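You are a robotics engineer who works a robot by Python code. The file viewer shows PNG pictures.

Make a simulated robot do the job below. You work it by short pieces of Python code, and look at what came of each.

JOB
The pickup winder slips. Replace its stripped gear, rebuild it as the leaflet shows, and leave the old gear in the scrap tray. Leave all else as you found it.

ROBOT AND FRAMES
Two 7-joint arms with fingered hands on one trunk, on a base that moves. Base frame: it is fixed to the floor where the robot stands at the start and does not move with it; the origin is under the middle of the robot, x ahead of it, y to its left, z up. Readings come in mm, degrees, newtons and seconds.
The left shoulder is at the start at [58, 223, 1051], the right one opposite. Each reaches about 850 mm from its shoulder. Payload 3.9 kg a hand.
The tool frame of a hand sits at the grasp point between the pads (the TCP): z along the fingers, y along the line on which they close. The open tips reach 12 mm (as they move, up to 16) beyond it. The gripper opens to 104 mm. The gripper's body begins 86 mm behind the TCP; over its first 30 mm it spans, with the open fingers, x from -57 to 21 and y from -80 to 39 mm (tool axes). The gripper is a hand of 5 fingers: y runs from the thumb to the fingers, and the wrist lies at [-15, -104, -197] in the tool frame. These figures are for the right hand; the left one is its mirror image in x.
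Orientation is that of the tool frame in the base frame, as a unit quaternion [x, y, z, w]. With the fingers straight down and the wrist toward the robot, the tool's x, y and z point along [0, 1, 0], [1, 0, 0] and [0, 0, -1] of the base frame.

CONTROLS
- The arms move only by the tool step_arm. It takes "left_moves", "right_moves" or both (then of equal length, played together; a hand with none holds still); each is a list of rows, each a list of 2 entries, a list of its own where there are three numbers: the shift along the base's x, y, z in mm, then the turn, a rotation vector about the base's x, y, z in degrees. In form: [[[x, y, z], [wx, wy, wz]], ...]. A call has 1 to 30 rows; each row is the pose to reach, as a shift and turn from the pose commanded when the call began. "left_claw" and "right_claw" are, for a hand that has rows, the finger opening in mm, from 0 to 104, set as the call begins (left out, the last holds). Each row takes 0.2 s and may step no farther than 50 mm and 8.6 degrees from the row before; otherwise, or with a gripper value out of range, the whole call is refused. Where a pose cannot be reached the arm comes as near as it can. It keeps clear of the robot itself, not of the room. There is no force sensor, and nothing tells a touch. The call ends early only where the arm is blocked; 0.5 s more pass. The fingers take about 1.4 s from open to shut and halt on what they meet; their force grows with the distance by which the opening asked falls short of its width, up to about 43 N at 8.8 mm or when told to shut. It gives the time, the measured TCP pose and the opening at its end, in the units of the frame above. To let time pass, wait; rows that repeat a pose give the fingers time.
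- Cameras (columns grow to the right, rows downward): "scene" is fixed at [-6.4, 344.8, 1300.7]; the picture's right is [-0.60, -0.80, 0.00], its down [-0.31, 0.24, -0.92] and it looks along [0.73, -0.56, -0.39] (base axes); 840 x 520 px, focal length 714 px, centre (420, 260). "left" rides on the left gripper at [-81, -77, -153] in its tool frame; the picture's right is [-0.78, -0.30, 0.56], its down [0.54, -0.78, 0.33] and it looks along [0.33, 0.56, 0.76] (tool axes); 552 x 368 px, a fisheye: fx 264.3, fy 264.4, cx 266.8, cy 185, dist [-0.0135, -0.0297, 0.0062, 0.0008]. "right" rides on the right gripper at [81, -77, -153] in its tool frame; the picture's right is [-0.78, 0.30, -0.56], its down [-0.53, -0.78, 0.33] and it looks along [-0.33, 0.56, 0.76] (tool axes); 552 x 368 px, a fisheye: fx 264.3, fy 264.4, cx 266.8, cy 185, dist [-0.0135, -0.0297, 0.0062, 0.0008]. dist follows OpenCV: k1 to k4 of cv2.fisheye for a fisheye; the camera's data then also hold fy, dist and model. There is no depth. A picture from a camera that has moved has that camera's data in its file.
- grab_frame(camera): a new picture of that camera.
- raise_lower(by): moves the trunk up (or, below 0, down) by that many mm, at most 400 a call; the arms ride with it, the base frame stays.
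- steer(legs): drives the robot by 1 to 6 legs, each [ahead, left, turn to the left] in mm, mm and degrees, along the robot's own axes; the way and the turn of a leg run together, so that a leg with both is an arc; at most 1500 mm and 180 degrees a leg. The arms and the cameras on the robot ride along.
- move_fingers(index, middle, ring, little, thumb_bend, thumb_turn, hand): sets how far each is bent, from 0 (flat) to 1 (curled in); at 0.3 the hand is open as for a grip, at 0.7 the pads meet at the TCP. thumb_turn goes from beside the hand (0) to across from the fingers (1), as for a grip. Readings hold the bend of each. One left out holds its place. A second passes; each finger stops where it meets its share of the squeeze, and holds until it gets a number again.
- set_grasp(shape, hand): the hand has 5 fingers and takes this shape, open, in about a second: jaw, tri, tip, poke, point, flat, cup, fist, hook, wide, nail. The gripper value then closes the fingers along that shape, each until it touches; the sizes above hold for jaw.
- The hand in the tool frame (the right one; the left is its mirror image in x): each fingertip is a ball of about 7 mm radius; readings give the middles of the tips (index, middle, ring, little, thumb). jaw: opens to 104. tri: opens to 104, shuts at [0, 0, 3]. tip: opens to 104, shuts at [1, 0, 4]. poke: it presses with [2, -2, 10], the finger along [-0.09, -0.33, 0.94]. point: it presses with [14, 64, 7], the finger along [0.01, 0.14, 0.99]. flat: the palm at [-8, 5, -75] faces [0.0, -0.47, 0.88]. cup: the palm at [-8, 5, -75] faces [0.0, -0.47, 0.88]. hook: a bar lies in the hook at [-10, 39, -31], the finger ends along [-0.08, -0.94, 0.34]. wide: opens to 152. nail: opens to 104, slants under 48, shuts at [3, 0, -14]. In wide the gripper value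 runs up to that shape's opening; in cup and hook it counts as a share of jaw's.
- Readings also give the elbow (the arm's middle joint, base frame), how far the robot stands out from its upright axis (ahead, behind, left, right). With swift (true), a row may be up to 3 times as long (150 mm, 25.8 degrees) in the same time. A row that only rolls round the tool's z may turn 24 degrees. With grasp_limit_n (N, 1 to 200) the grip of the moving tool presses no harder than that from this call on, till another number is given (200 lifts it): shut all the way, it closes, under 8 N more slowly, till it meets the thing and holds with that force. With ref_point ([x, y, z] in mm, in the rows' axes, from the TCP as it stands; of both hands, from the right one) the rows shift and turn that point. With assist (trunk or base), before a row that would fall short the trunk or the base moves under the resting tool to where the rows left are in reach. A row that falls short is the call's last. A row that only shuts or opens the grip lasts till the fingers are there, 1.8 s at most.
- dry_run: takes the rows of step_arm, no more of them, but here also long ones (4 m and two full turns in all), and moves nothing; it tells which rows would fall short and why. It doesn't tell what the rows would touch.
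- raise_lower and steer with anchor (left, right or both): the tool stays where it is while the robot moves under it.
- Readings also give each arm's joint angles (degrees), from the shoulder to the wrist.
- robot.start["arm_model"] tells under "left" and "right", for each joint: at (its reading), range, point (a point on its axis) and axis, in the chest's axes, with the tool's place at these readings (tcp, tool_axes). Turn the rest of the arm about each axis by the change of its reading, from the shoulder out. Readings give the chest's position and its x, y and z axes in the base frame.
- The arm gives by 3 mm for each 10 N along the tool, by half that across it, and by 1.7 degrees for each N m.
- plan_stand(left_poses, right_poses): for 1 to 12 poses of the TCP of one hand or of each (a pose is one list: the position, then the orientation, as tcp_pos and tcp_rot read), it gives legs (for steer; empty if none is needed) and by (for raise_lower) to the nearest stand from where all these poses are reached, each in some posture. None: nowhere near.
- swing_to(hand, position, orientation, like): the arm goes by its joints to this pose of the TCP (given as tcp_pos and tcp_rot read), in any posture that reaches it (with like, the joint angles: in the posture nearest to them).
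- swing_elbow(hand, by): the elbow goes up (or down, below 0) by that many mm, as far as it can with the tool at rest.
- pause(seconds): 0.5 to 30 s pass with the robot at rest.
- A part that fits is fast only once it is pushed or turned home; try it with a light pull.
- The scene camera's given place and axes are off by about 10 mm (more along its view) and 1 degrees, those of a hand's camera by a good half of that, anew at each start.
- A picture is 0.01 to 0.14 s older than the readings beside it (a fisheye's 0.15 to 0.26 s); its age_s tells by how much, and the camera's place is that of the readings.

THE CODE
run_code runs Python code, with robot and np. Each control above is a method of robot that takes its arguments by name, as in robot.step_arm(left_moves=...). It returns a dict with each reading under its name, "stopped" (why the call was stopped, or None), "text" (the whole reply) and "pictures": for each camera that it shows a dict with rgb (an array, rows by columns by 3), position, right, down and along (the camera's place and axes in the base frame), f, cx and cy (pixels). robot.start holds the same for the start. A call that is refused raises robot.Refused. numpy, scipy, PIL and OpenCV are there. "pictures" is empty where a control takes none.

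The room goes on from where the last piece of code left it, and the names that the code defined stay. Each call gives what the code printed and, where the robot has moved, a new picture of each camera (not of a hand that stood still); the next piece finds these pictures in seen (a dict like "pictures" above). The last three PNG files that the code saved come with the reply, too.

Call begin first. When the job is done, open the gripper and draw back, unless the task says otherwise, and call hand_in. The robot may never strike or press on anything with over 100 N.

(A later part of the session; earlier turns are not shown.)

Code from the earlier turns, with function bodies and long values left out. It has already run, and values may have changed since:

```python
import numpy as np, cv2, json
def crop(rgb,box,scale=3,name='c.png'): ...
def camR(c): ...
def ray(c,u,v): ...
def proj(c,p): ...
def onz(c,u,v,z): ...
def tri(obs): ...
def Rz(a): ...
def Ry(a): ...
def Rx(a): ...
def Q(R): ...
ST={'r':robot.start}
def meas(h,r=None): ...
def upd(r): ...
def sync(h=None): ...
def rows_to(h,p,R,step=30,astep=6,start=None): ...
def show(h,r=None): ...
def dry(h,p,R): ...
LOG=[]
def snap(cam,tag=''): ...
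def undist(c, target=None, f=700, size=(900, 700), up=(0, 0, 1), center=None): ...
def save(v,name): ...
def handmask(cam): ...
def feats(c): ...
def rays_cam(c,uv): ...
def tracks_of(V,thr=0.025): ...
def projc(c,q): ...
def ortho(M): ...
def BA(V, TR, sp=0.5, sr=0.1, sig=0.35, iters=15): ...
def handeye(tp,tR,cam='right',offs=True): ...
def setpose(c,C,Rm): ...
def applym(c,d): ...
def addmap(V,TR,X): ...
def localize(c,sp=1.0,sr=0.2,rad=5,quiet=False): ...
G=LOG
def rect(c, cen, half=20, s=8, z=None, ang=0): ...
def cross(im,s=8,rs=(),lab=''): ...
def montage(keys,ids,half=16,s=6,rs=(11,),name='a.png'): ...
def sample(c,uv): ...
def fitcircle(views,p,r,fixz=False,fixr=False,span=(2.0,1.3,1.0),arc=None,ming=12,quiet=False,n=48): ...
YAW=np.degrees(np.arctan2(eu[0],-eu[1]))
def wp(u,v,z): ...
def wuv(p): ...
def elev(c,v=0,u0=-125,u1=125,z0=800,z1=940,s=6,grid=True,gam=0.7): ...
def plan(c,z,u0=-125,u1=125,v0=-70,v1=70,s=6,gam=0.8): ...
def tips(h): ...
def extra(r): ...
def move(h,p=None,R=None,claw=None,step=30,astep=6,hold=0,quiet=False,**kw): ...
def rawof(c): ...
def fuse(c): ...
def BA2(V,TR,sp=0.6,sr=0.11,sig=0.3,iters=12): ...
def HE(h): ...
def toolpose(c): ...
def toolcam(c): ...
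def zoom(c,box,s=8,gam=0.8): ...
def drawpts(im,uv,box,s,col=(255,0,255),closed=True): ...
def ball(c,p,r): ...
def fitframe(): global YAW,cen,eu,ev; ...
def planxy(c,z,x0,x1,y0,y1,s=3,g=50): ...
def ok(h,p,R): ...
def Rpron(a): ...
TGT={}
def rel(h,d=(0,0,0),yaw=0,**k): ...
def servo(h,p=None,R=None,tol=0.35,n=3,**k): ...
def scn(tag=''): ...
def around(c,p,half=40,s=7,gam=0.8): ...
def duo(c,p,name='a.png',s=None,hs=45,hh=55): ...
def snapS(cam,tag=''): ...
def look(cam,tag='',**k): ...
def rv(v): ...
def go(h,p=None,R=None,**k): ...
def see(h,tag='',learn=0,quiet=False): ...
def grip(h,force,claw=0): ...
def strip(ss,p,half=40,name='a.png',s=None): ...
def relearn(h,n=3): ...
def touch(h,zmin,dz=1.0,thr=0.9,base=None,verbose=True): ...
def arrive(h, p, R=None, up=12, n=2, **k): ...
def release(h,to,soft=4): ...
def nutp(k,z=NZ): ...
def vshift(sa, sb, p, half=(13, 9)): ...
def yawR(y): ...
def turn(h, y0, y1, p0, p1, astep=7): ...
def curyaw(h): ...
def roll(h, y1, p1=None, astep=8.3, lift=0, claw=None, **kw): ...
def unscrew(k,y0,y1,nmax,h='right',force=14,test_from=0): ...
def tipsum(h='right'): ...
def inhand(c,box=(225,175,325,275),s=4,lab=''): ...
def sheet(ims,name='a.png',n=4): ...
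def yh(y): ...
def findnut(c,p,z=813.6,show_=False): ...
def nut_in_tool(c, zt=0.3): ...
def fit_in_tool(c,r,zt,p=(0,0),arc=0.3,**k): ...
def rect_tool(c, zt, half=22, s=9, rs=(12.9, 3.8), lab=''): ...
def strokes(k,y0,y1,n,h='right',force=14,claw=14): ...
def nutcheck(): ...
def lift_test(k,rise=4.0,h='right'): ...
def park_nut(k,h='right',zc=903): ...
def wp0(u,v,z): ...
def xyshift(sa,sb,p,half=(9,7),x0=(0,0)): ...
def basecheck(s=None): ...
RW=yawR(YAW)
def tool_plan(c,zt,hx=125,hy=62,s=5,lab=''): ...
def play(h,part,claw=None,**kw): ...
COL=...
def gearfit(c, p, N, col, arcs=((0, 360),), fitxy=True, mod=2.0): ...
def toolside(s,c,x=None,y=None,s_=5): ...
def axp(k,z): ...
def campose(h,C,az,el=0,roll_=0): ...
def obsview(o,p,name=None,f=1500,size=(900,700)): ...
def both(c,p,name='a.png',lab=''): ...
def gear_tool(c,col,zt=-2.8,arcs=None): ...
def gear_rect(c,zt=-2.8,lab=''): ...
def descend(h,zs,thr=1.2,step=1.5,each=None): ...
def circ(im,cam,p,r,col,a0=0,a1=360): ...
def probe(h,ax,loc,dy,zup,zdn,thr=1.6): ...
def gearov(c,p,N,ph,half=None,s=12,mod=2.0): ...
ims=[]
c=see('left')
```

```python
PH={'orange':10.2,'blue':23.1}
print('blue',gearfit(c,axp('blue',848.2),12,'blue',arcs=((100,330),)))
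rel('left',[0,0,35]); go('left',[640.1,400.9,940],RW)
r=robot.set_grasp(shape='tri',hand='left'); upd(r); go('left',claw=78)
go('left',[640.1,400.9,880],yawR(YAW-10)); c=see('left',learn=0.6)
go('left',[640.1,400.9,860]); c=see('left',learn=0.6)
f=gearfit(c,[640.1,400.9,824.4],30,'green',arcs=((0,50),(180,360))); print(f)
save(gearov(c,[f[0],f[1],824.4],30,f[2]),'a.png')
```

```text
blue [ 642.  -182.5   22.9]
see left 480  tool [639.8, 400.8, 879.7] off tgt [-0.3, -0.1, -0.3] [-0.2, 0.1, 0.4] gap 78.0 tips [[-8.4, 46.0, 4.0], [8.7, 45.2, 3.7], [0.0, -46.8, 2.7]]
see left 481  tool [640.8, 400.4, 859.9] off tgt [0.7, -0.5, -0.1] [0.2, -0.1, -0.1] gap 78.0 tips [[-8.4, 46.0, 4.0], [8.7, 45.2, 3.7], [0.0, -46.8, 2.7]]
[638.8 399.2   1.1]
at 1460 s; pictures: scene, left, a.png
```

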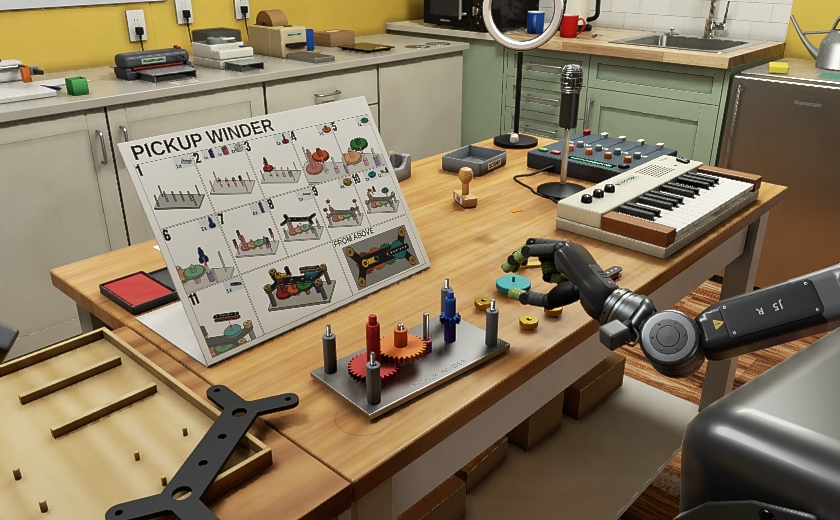

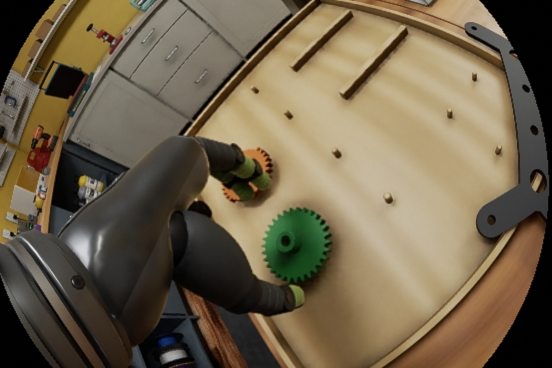

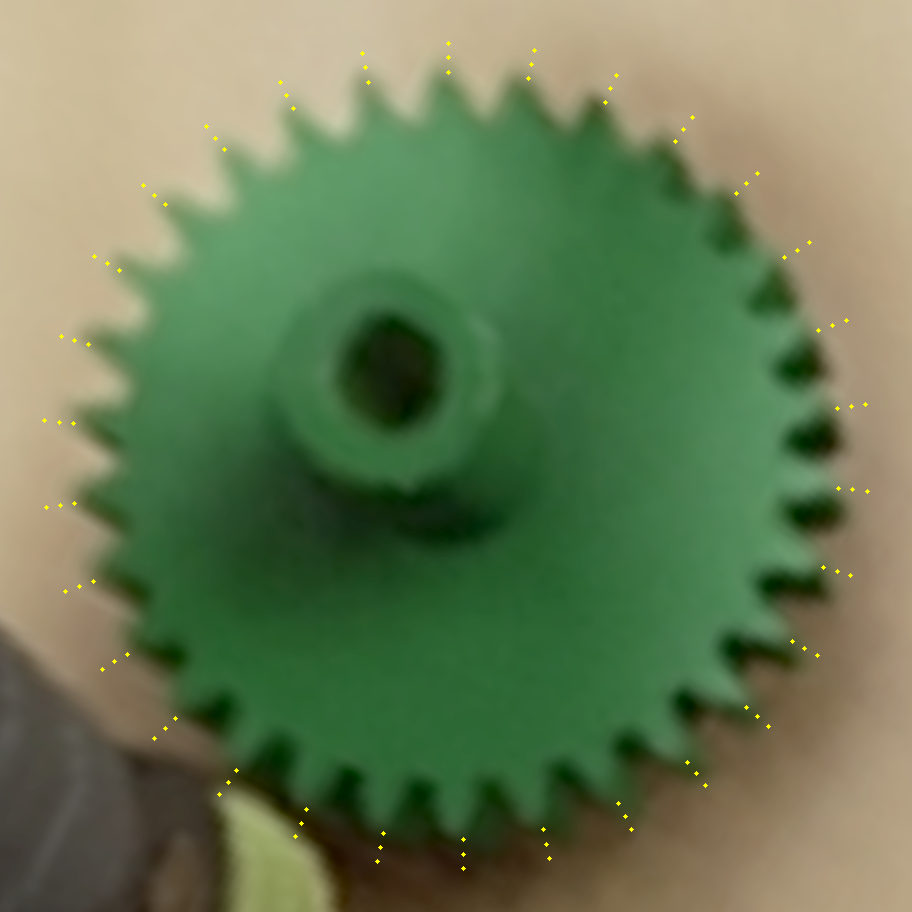

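```python
gp=np.array([639.9,400.4,821.2])
c=arrive('left',gp,yawR(YAW-10),up=16)
go('left',claw=68); go('left',claw=52,grasp_limit_n=20); c=see('left')
rel('left',[0,0,6],step=3); c=see('left'); 
rel('left',[0,0,20],step=8); c=see('left')
save(np.hstack([gear_rect(c)]),'a.png')
```

```text
see left 484  tool [639.9, 399.8, 822.0] off tgt [0.0, -0.6, 0.8] [0.2, -0.1, -0.1] gap 78.0 tips [[-8.4, 46.0, 4.0], [8.7, 45.2, 3.7], [0.0, -46.8, 2.7]]
see left 485  tool [639.8, 400.8, 821.7] off tgt [-0.1, 0.4, 0.5] [0.2, -0.1, -0.1] gap 55.4 tips [[-8.6, 35.7, 4.3], [8.5, 36.1, 3.7], [-0.2, -36.0, 2.2]]
see left 486  tool [639.7, 400.2, 827.6] off tgt [-0.2, -0.2, 0.4] [0.2, -0.1, -0.1] gap 55.0 tips [[-8.6, 35.7, 4.3], [9.0, 34.4, 3.9], [-0.2, -36.0, 2.2]]
see left 487  tool [638.9, 400.4, 847.0] off tgt [-1.0, 0.0, -0.2] [0.2, -0.1, -0.1] gap 55.0 tips [[-8.6, 35.7, 4.3], [9.0, 34.4, 3.9], [-0.2, -36.0, 2.2]]
at 1470 s; pictures: scene, left, a.png
```

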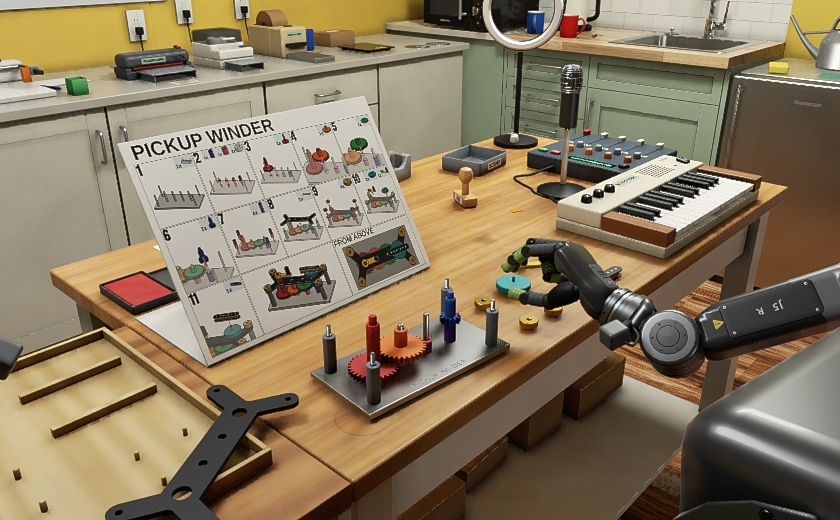

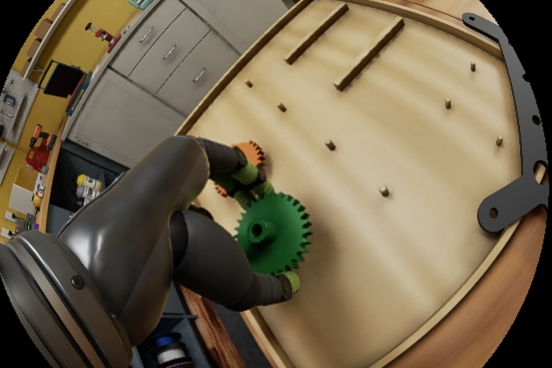

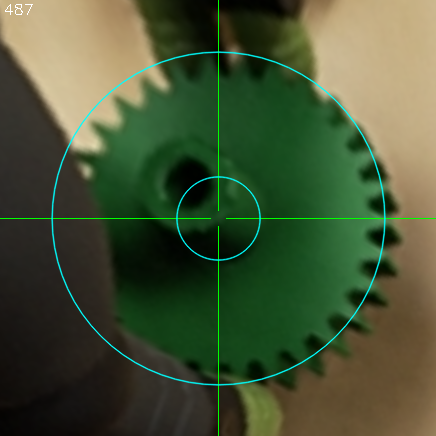

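```python
go('left',[639.9,400.4,928],step=15)
go('left',np.r_[axp('green',0)[:2],928],yawR(YAW-1.2),step=25); c=see('left',learn=0.6)
go('left',np.r_[axp('green',0)[:2],905],step=10); c=see('left',learn=0.6)
o,a,b=both(c,axp('green',885))
for zt in (-1.0,-1.7,-2.4): print(zt,fit_in_tool(c,3.9,zt-11.2),fit_in_tool(c,8,zt-11.2))
save(np.hstack([rect_tool(c,-1.7,42,9,(32,27.5,8)),rect_tool(c,-12.9,14,27,(8,3.9))]),'b.png')
```

```text
see left 488  tool [638.1, -139.0, 928.8] off tgt [-0.5, 0.8, 0.8] [-0.2, -0.2, -0.0] gap 55.0 tips [[-8.6, 35.7, 4.3], [9.0, 34.4, 3.9], [-0.2, -36.0, 2.2]]
see left 489  tool [637.6, -139.8, 904.6] off tgt [-0.9, -0.1, -0.4] [0.1, 0.3, -0.0] gap 55.0 tips [[-8.6, 35.7, 4.3], [9.0, 34.4, 3.9], [-0.2, -36.0, 2.2]]
-1.0 [  0.9   1.5 -12.2   3.9] [  1.3   2.  -12.2   8. ]
-1.7 [  0.    1.7 -12.9   3.9] [  0.9   1.6 -12.9   8. ]
-2.4 [ -0.4   1.3 -13.6   3.9] [  0.5   1.2 -13.6   8. ]
at 1480 s; pictures: scene, left, a.png, b.png
```

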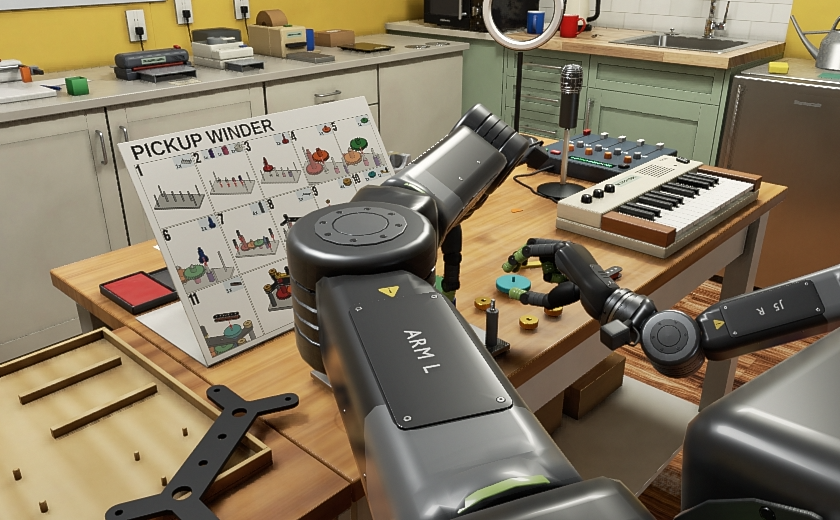

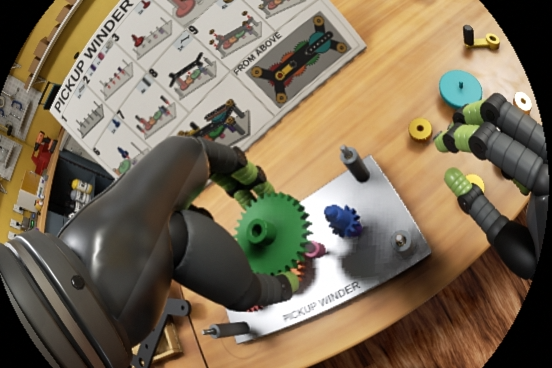

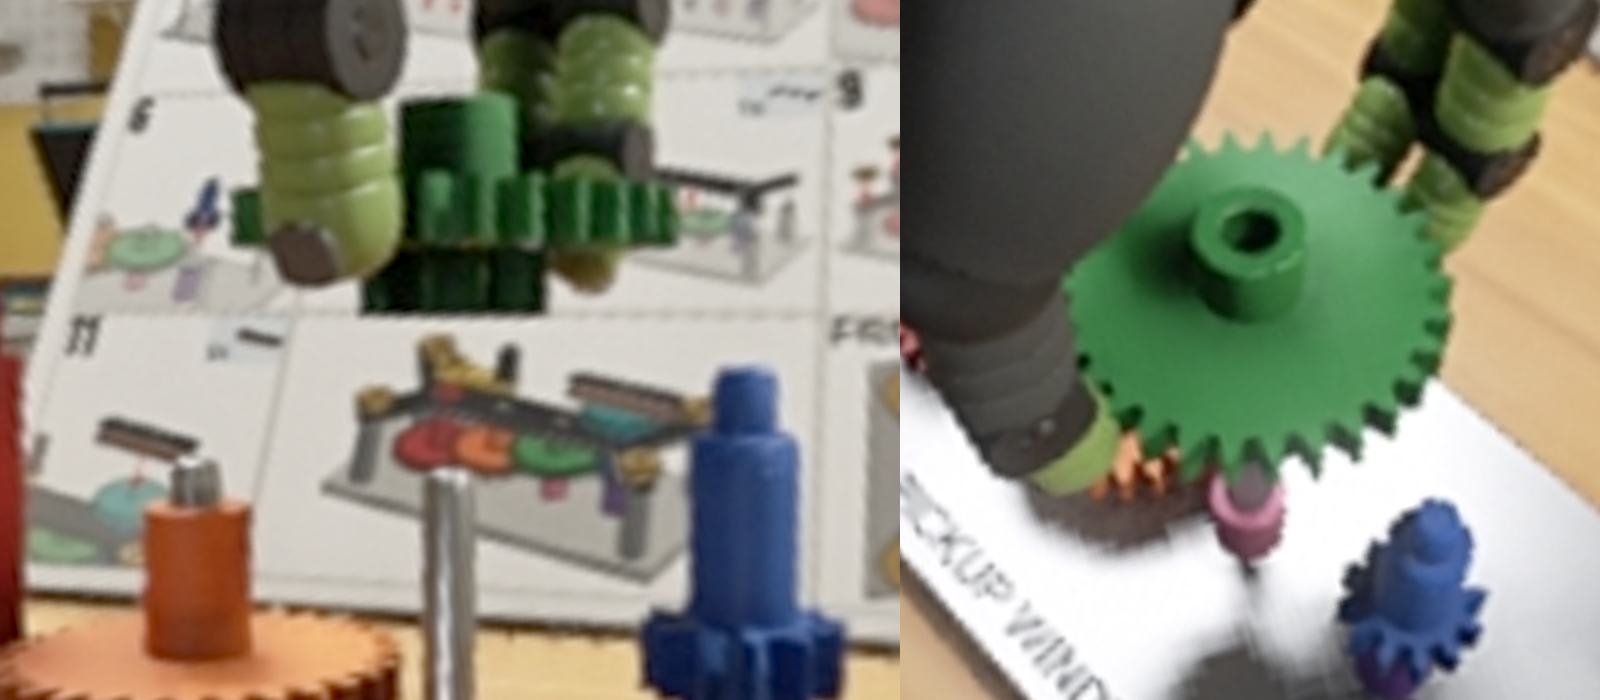

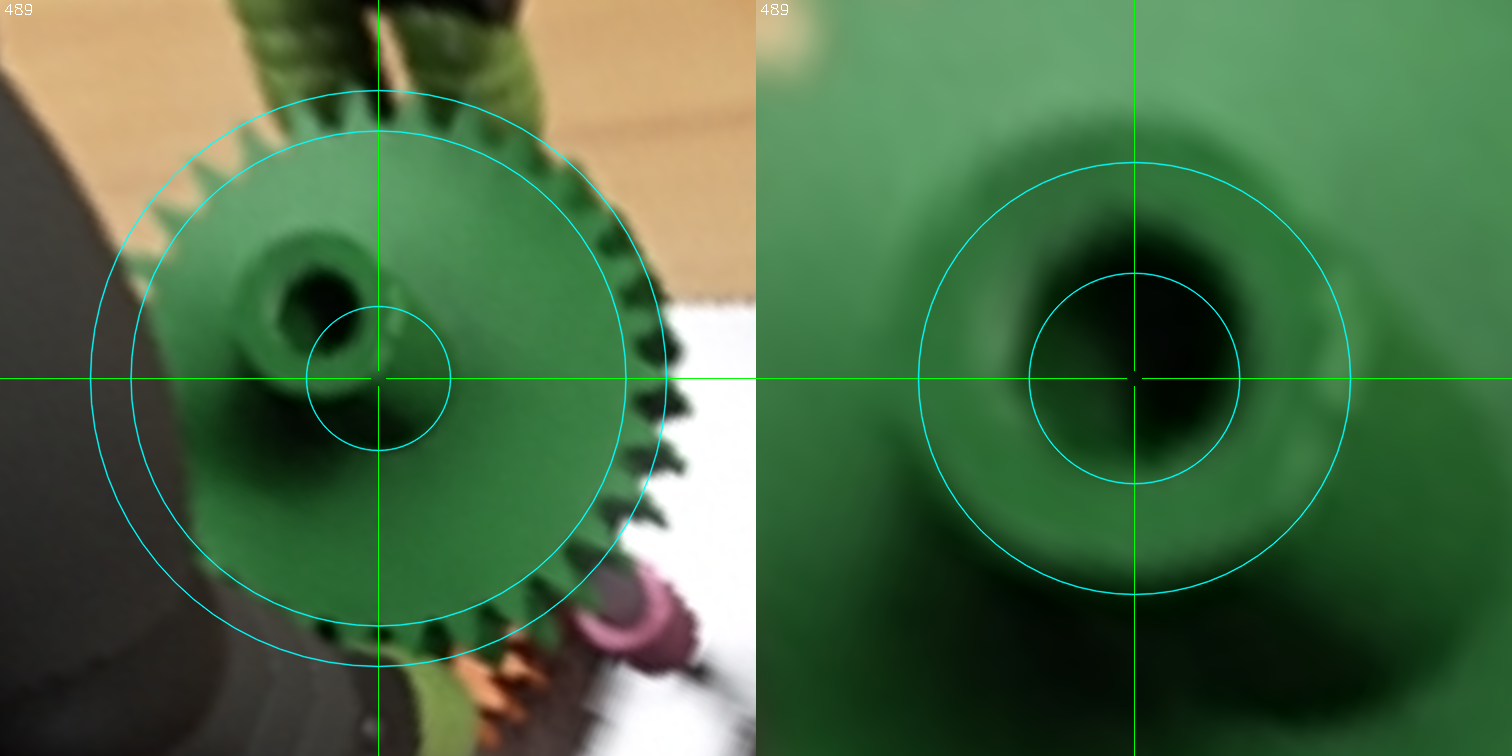

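```python
gax=axp('green',0)[:2]; gloc=np.array([0.2,-0.4,0])
R=yawR(YAW-1.2); go('left',np.r_[gax+(R@gloc)[:2],892],R,step=6); c=see('left',learn=0.5)
go('left',np.r_[gax+(R@gloc)[:2],886.5],R,step=3); c=see('left')
o=see('right',quiet=True)
u=undist(o,axp('green',870),f=3000,size=(1400,900)); im=(255*(u['rgb']/255.)**0.6).astype(np.uint8).copy()
circ(im,u,axp('green',c['P'][2]-16.5),14,(255,255,0)); circ(im,u,axp('green',c['P'][2]+13),8,(255,255,0)); circ(im,u,axp('green',866),3.5,(255,0,0))
save(im,'a.png')
print(gearfit(c,c['P']+[0,0,1.9],30,'green',arcs=((0,50),(200,360))))
save(gearov(c,np.r_[gax,c['P'][2]+1.9],30,10.0),'b.png')
```

```text
see left 491  tool [638.0, -139.7, 892.4] off tgt [-0.1, -0.1, 0.4] [0.1, 0.3, -0.0] gap 55.0 tips [[-8.6, 35.7, 4.3], [9.0, 34.4, 3.9], [-0.2, -36.0, 2.2]]
see left 492  tool [638.4, -139.5, 886.3] off tgt [0.3, 0.0, -0.2] [-0.1, -0.1, -0.0] gap 55.0 tips [[-7.5, 34.8, 4.2], [9.1, 36.0, 5.1], [-0.2, -36.0, 2.2]]
[ 638.5 -141.     9.8]
at 1483 s; pictures: scene, left, a.png, b.png
```

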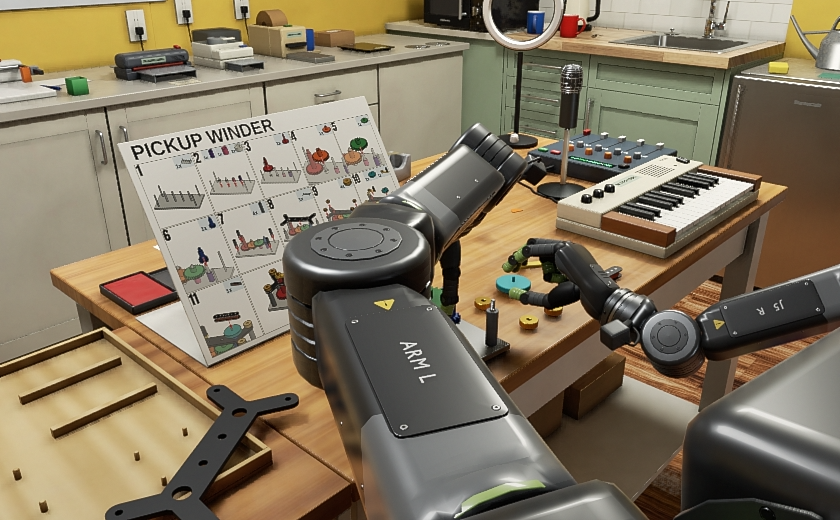

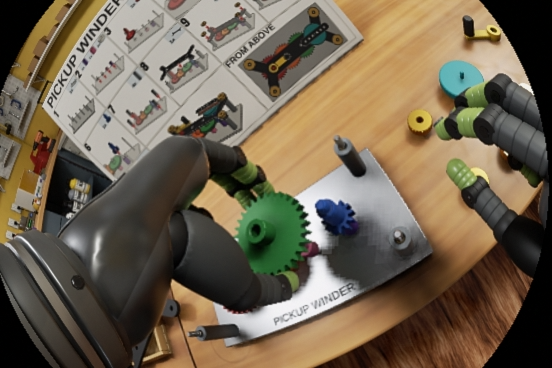

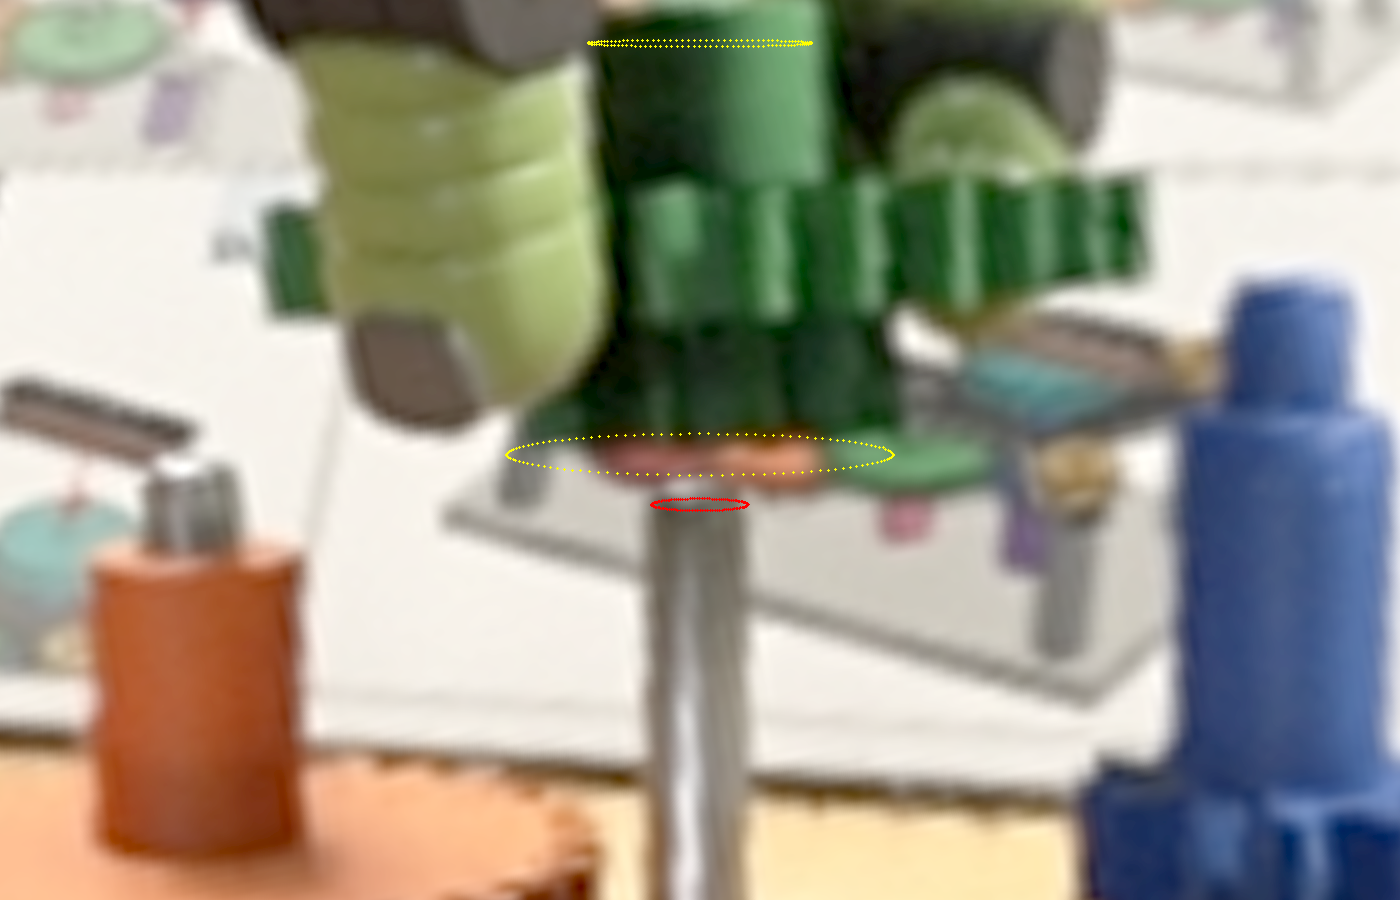

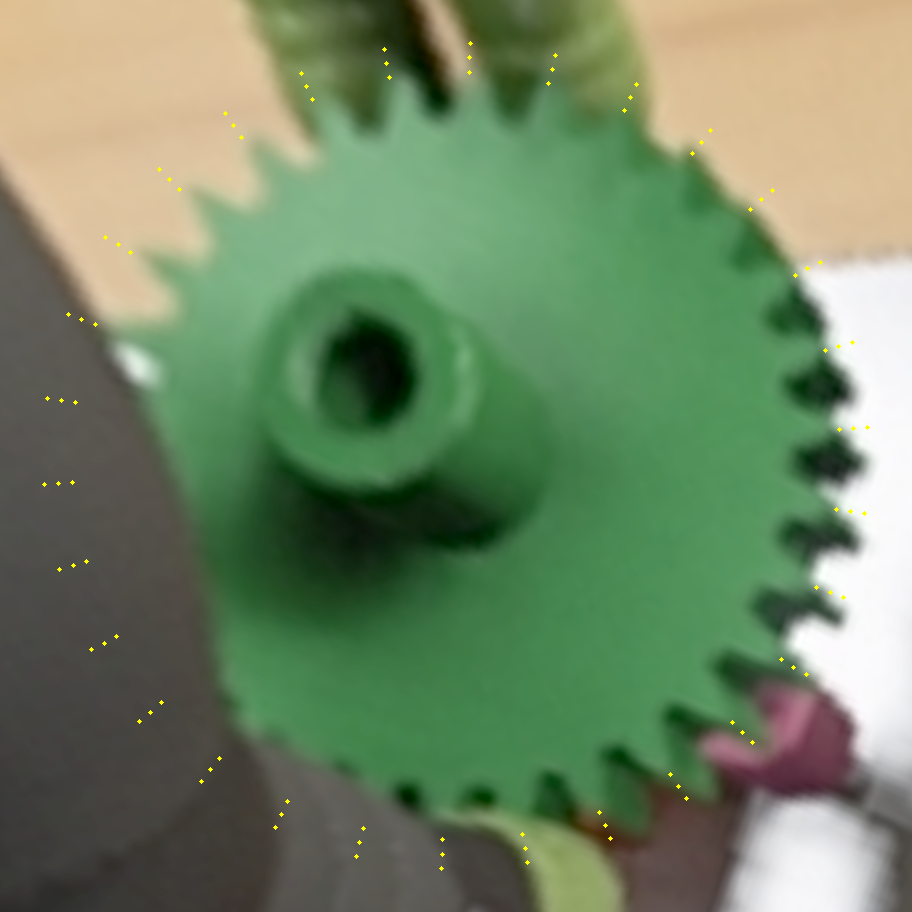

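```python
rel('left',[-0.3,0.8,0])
okk,c=descend('left',[883,881,879,876,872],thr=1.6,step=2)
if okk:
    rel('left',[0.15,-0.4,0]); okk,c=descend('left',[866,860,855],thr=1.6,step=3)
o,a,b=both(c,axp('green',850))
print(c['tips'])
```

```text
z 883: [-0.1, 0.4, 0.2]; z 881: [0.1, 0.1, 0.1]; z 879: [0.3, 0.4, 0.3]; z 876: [0.5, 0.4, 0.0]; z 872: [0.4, 0.4, -0.2]; 
z 866: [0.5, 0.4, 0.1]; z 860: [0.4, 0.4, 0.6]; z 855: [0.4, 0.2, 0.5]; 
[[ -8.6  34.9   4.2]
 [  8.7  35.8   3.9]
 [ 24.8  -4.1 -64.9]
 [ 36.5  -6.  -71.3]
 [ -1.2 -34.1   3.1]]
at 1495 s; pictures: scene, left, a.png
```

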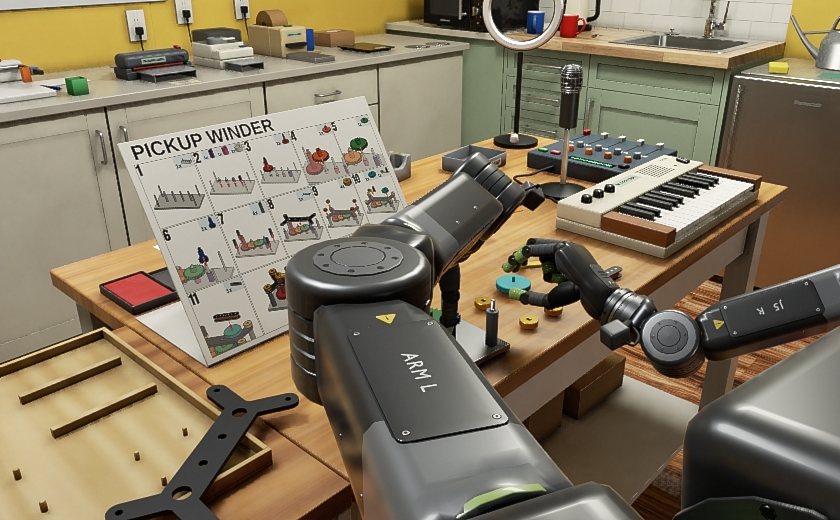

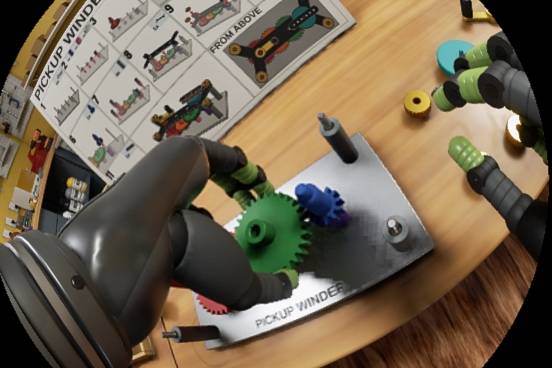

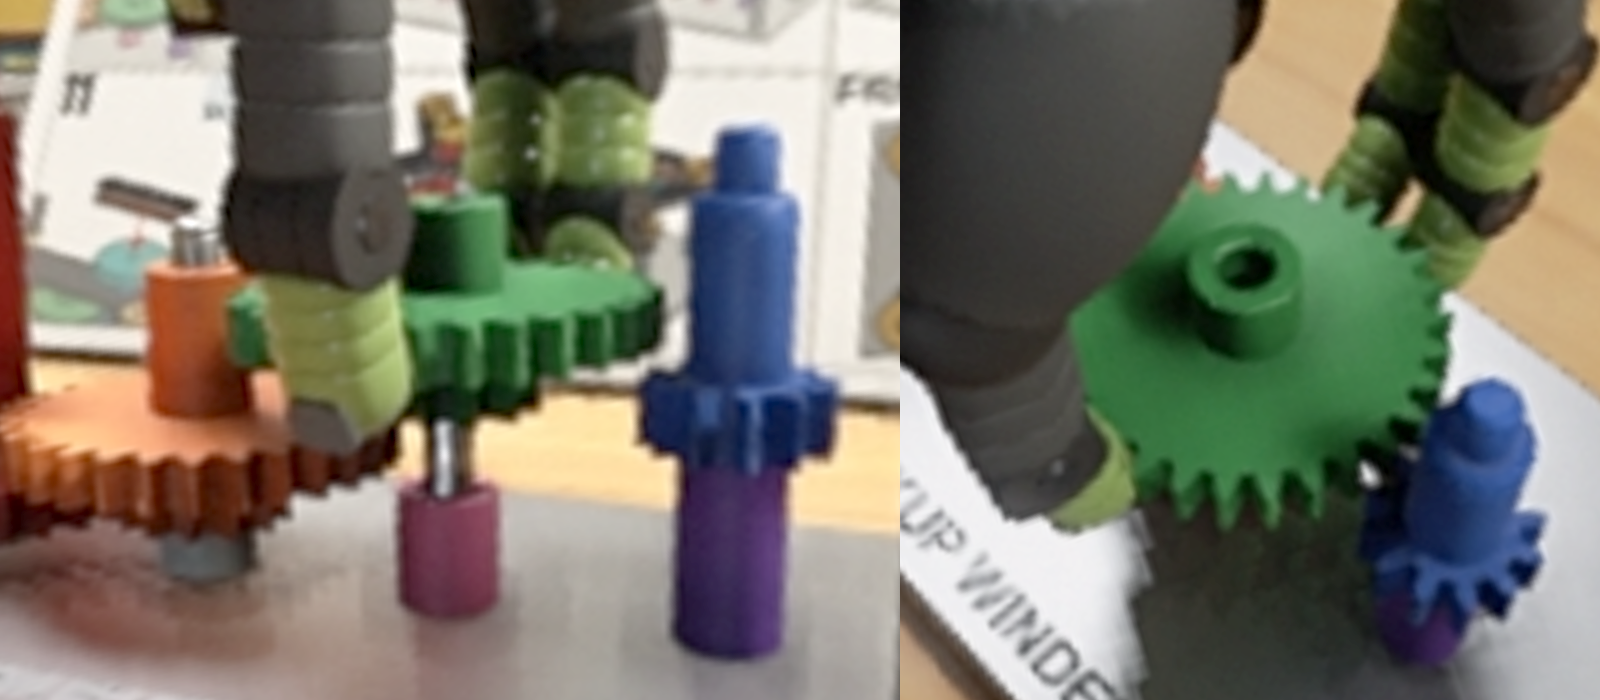

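```python
print(gearfit(c,c['P']+[0,0,4],30,'green',arcs=((0,50),(200,360))))
okk,c=descend('left',[853,851,849],thr=1.6,step=2)
o,a,b=both(c,axp('green',850))
print(c['tips'])
```

```text
[ 637.5 -140.5    8.7]
z 853: [0.3, 0.3, 0.2]; z 851: [0.4, 0.5, 0.7]; z 849: [0.4, 0.5, 1.6]; CONTACT
[[ -8.6  34.9   4.2]
 [  9.6  36.1   3.9]
 [ 24.8  -4.1 -64.9]
 [ 36.5  -6.  -71.3]
 [ -1.2 -34.9   2.5]]
at 1499 s; pictures: scene, left, a.png
```

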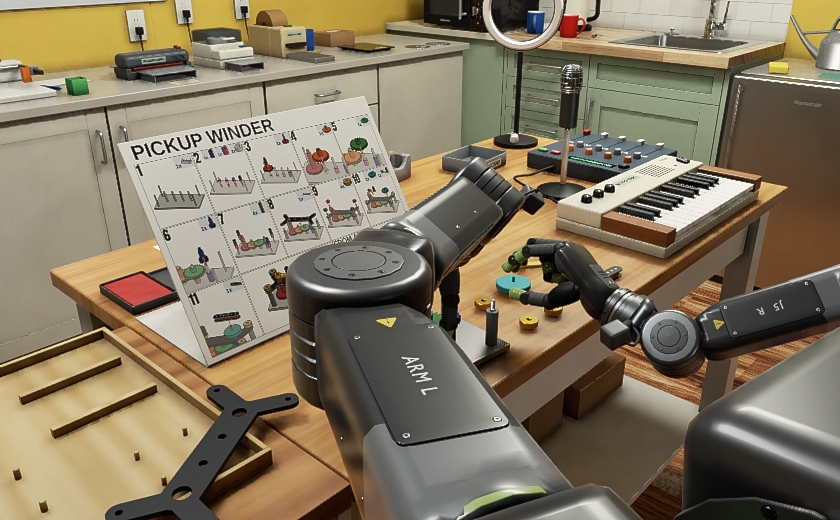

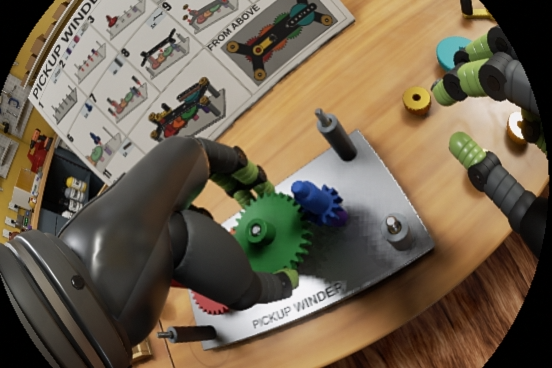

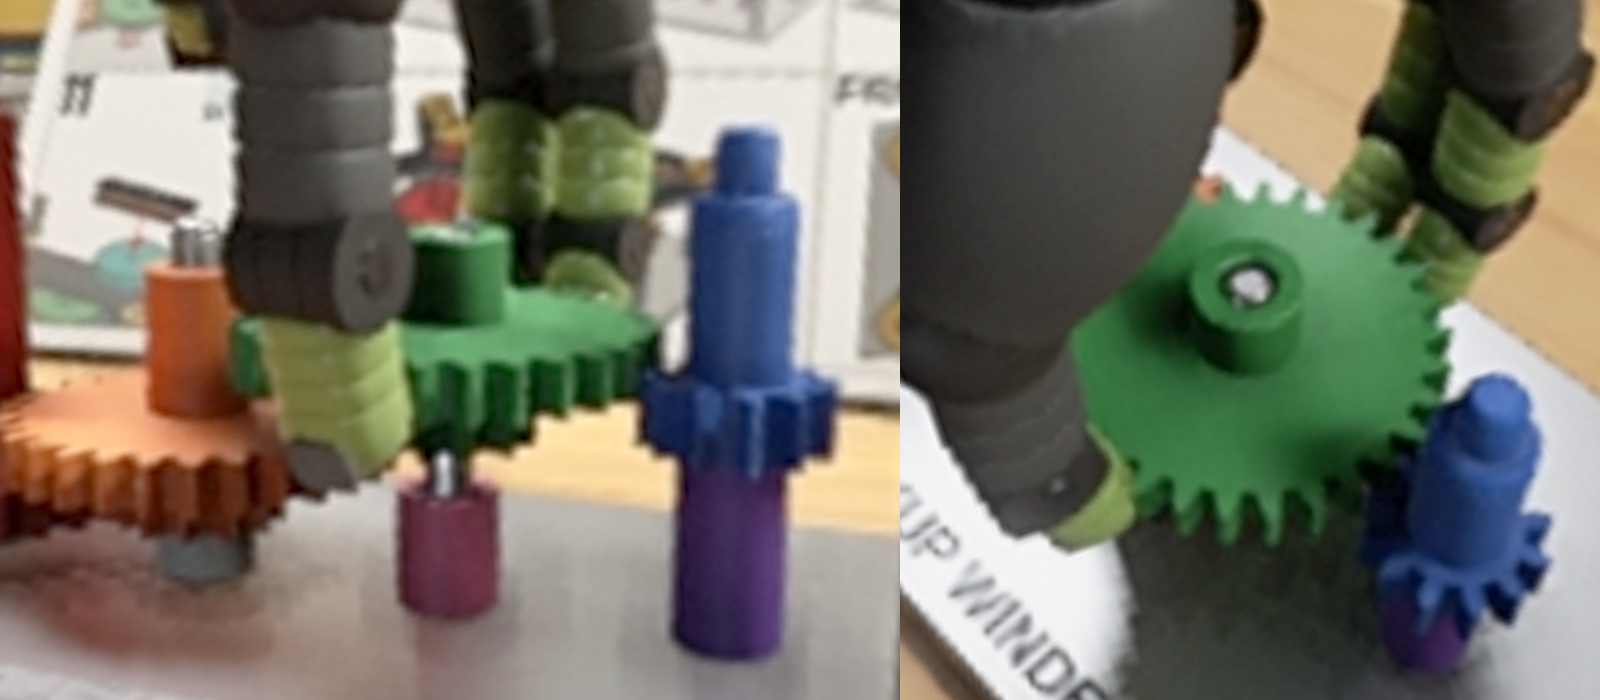

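```python
c0=c
go('left',np.r_[TGT['left'][0][:2],853.5],step=3); c=see('left')
zt=855.8
print(gearfit(c0,np.r_[gax,zt],30,'green',arcs=((0,40),(200,260),(290,360))))
print(gearfit(c0,axp('blue',848.2),12,'blue',arcs=((150,330),)))
im=gearov(c0,np.r_[gax,zt],30,9.9,half=42,s=11); im2=gearov(c0,axp('blue',848.2),12,23.0,half=21,s=22)
save(np.hstack([im,im2]),'a.png')
```

```text
see left 507  tool [638.0, -138.4, 852.5] off tgt [0.1, 0.8, -1.0] [-0.1, -0.0, -0.1] gap 53.9 tips [[-9.9, 35.2, 4.5], [9.6, 36.1, 3.9], [-1.0, -32.9, 3.1]]
[ 637.3 -140.9    8.8]
[ 642.  -182.6   23.7]
at 1500 s; pictures: scene, a.png
```

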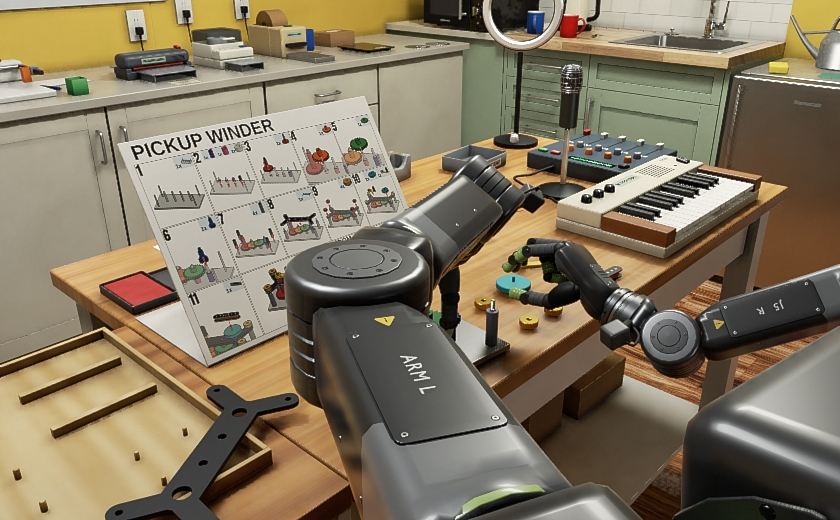

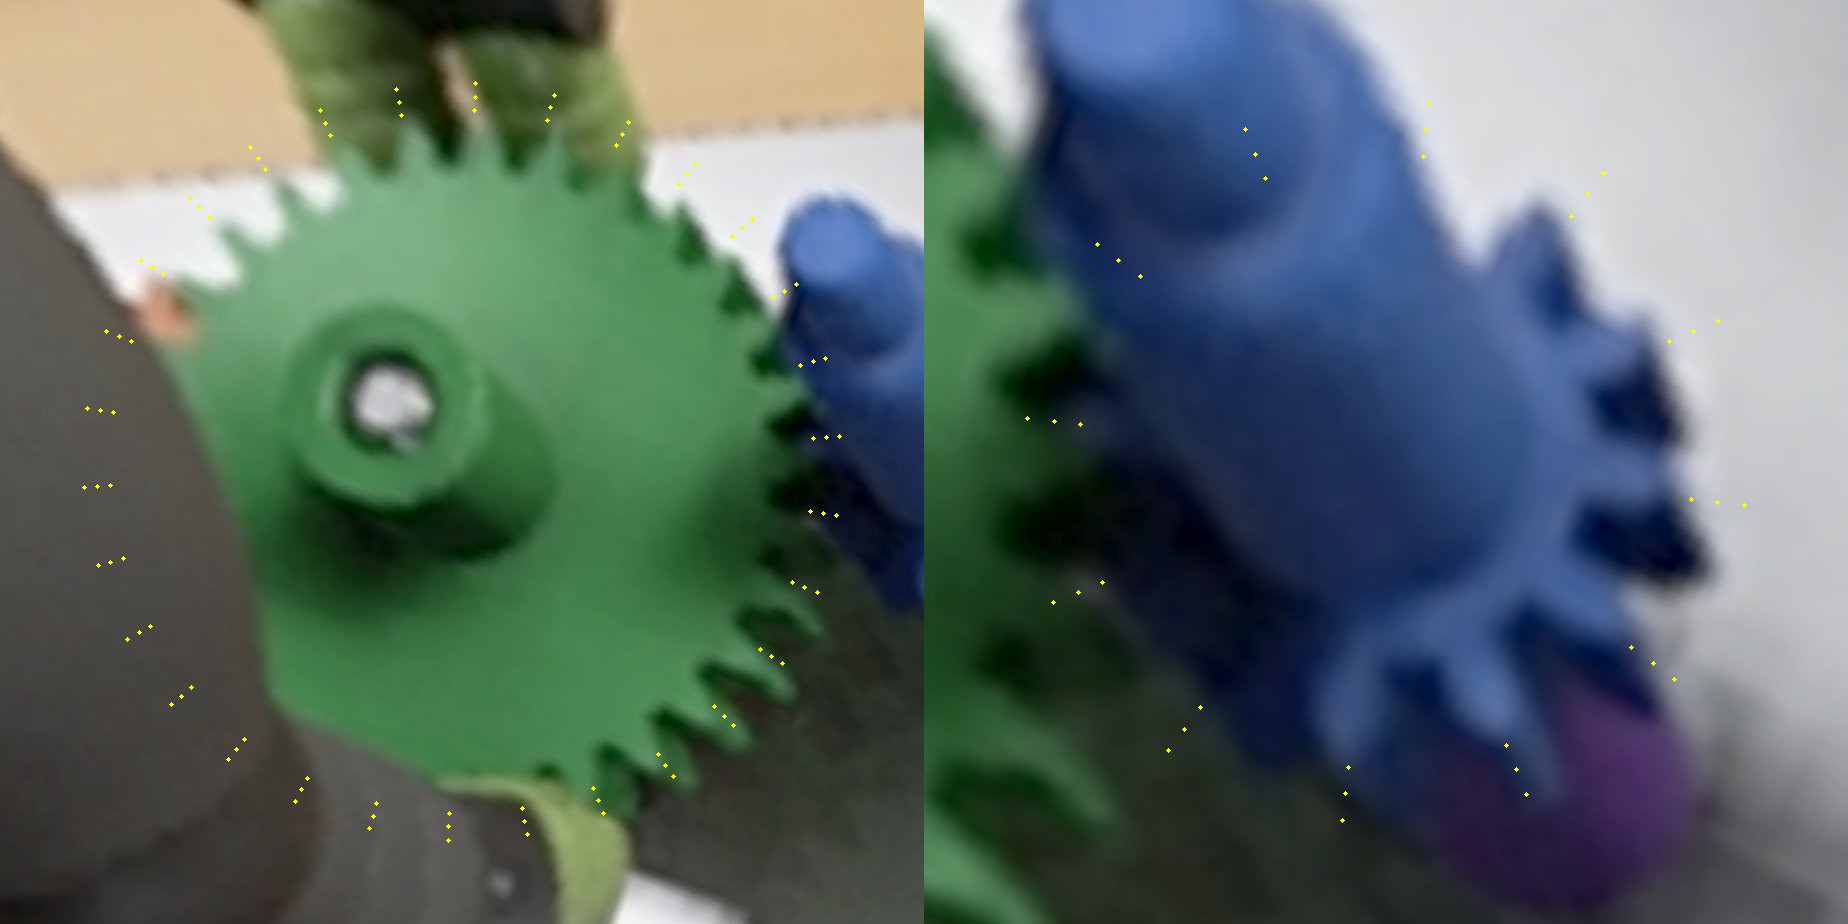

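```python
gl=yawR(YAW-1.2).T@np.r_[TGT['left'][0][:2]+[0.2,-0.3]-gax,0]
def twist(h,ax,loc,y,z):
    R=yawR(y); go(h,np.r_[ax+(R@loc)[:2],z],R,step=3); c=see(h,quiet=True); e=c['P']-TGT[h][0]
    print('yaw',round(y-YAW,1),'z',z,'res',np.round(e,1).tolist(),'true z',round(c['P'][2],1),c['tips'][[0,1,4]].tolist()); return c
c=twist('left',gax,gl,YAW-1.2,850.5)
c=twist('left',gax,gl,YAW+1.0,850.5)
c=twist('left',gax,gl,YAW+1.0,848)
o,a,b=both(c,axp('green',850))
```

```text
yaw -1.2 z 850.5 res [0.4, 0.8, 0.4] true z 850.9 [[-10.0, 34.5, 3.8], [8.7, 34.9, 3.6], [-1.0, -34.5, 3.3]]
yaw 1.0 z 850.5 res [0.0, 0.5, 0.4] true z 850.9 [[-10.0, 34.5, 3.8], [8.7, 36.2, 3.9], [-1.0, -34.5, 3.3]]
yaw 1.0 z 848 res [0.3, 0.8, 1.6] true z 849.6 [[-8.6, 34.6, 4.3], [8.7, 36.2, 3.9], [-1.0, -34.5, 3.3]]
at 1505 s; pictures: scene, left, a.png
```

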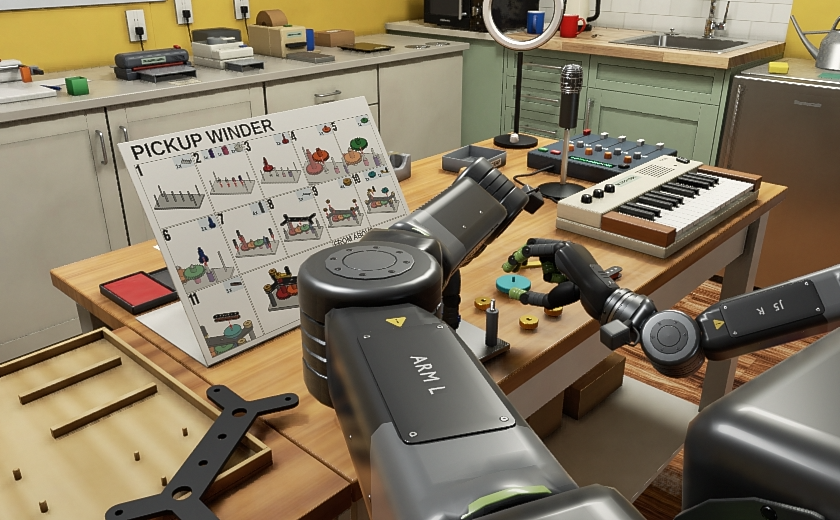

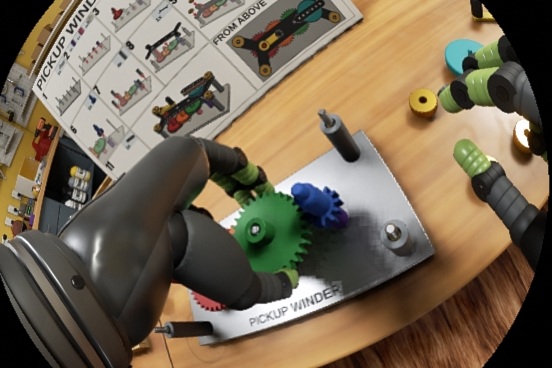

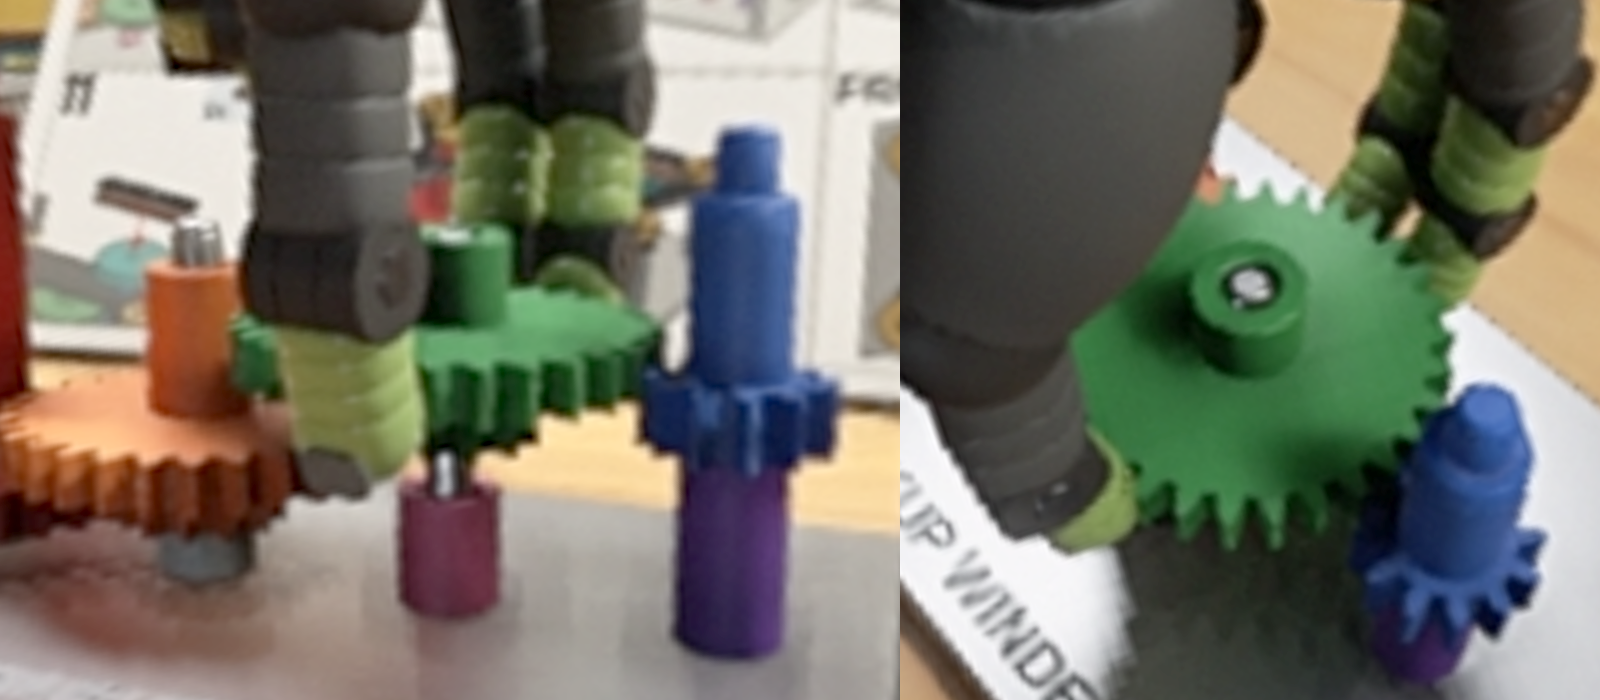

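```python
go('left',np.r_[TGT['left'][0][:2],851.5],step=3)
def unroll(o,p,r,z0,z1,a0,a1,s=8,sz=20,gam=0.5):
    A,Z=np.meshgrid(np.radians(np.arange(a0,a1,1/s)),np.arange(z1,z0,-1/sz))
    P=np.c_[p[0]+r*np.cos(A.ravel()),p[1]+r*np.sin(A.ravel()),Z.ravel()]
    mm=proj(o,P).reshape(*A.shape,2).astype(np.float32)
    im=cv2.remap(np.asarray(o['rgb']).astype(np.uint8),mm[...,0],mm[...,1],cv2.INTER_CUBIC)
    im=(255*(im/255.)**gam).astype(np.uint8)
    for a in range(int(np.ceil(a0/10)*10),int(a1),10):
        x=int((a-a0)*s); im[:14,x]=(255,0,0); cv2.putText(im,str(a),(x+1,25),0,0.4,(255,0,0),1)
    return im
print([(k,G(k)['cam'] if 'cam' in G(k) else None) for k in range(488,496)] if callable(G) else type(G))
ims=[unroll(G(490),[638.6,-140.6],13.6,886,902,130,285),unroll(G(493),[639,-140.7],13.6,868,884,130,285)]
save(np.vstack(ims),'a.png')
```

```text
<class 'list'>
Traceback (most recent call last):
  File "code102", line 12, in <module>
    ims=[unroll(G(490),[638.6,-140.6],13.6,886,902,130,285),unroll(G(493),[639,-140.7],13.6,868,884,130,285)]
                ~^^^^^
TypeError: 'list' object is not callable
at 1506 s; pictures: scene
```

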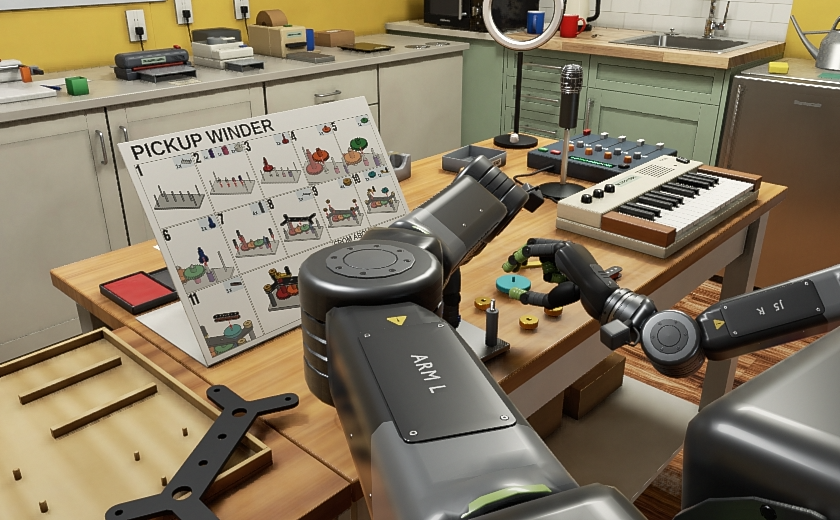

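```python
print(len(G),len(LOG),[ (k,LOG[k].get('id'),LOG[k].get('cam')) for k in range(488,496)])
def boost(im,k=2.5): return np.clip(255*((im/255.)*k)**0.7,0,255).astype(np.uint8)
ims=[]
for k,z in ((490,894),(493,876),(502,845),(506,840)):
    o_=LOG[k]; print(k,o_.get('cam'),np.round(o_['position']))
    u=undist(o_,np.r_[638.5,-139.7,z],f=4000,size=(760,420)); ims.append(boost(u['rgb']))
save(np.vstack([np.hstack(ims[:2]),np.hstack(ims[2:])]),'a.png')
```

```text
512 512 [(488, 488, 'left'), (489, 489, 'left'), (490, 490, 'right'), (491, 491, 'left'), (492, 492, 'left'), (493, 493, 'right'), (494, 494, 'left'), (495, 495, 'left')]
490 right [ 445. -237.  893.]
493 right [ 445. -237.  893.]
502 right [ 446. -237.  893.]
506 right [ 445. -237.  893.]
at 1506 s; pictures: a.png
```

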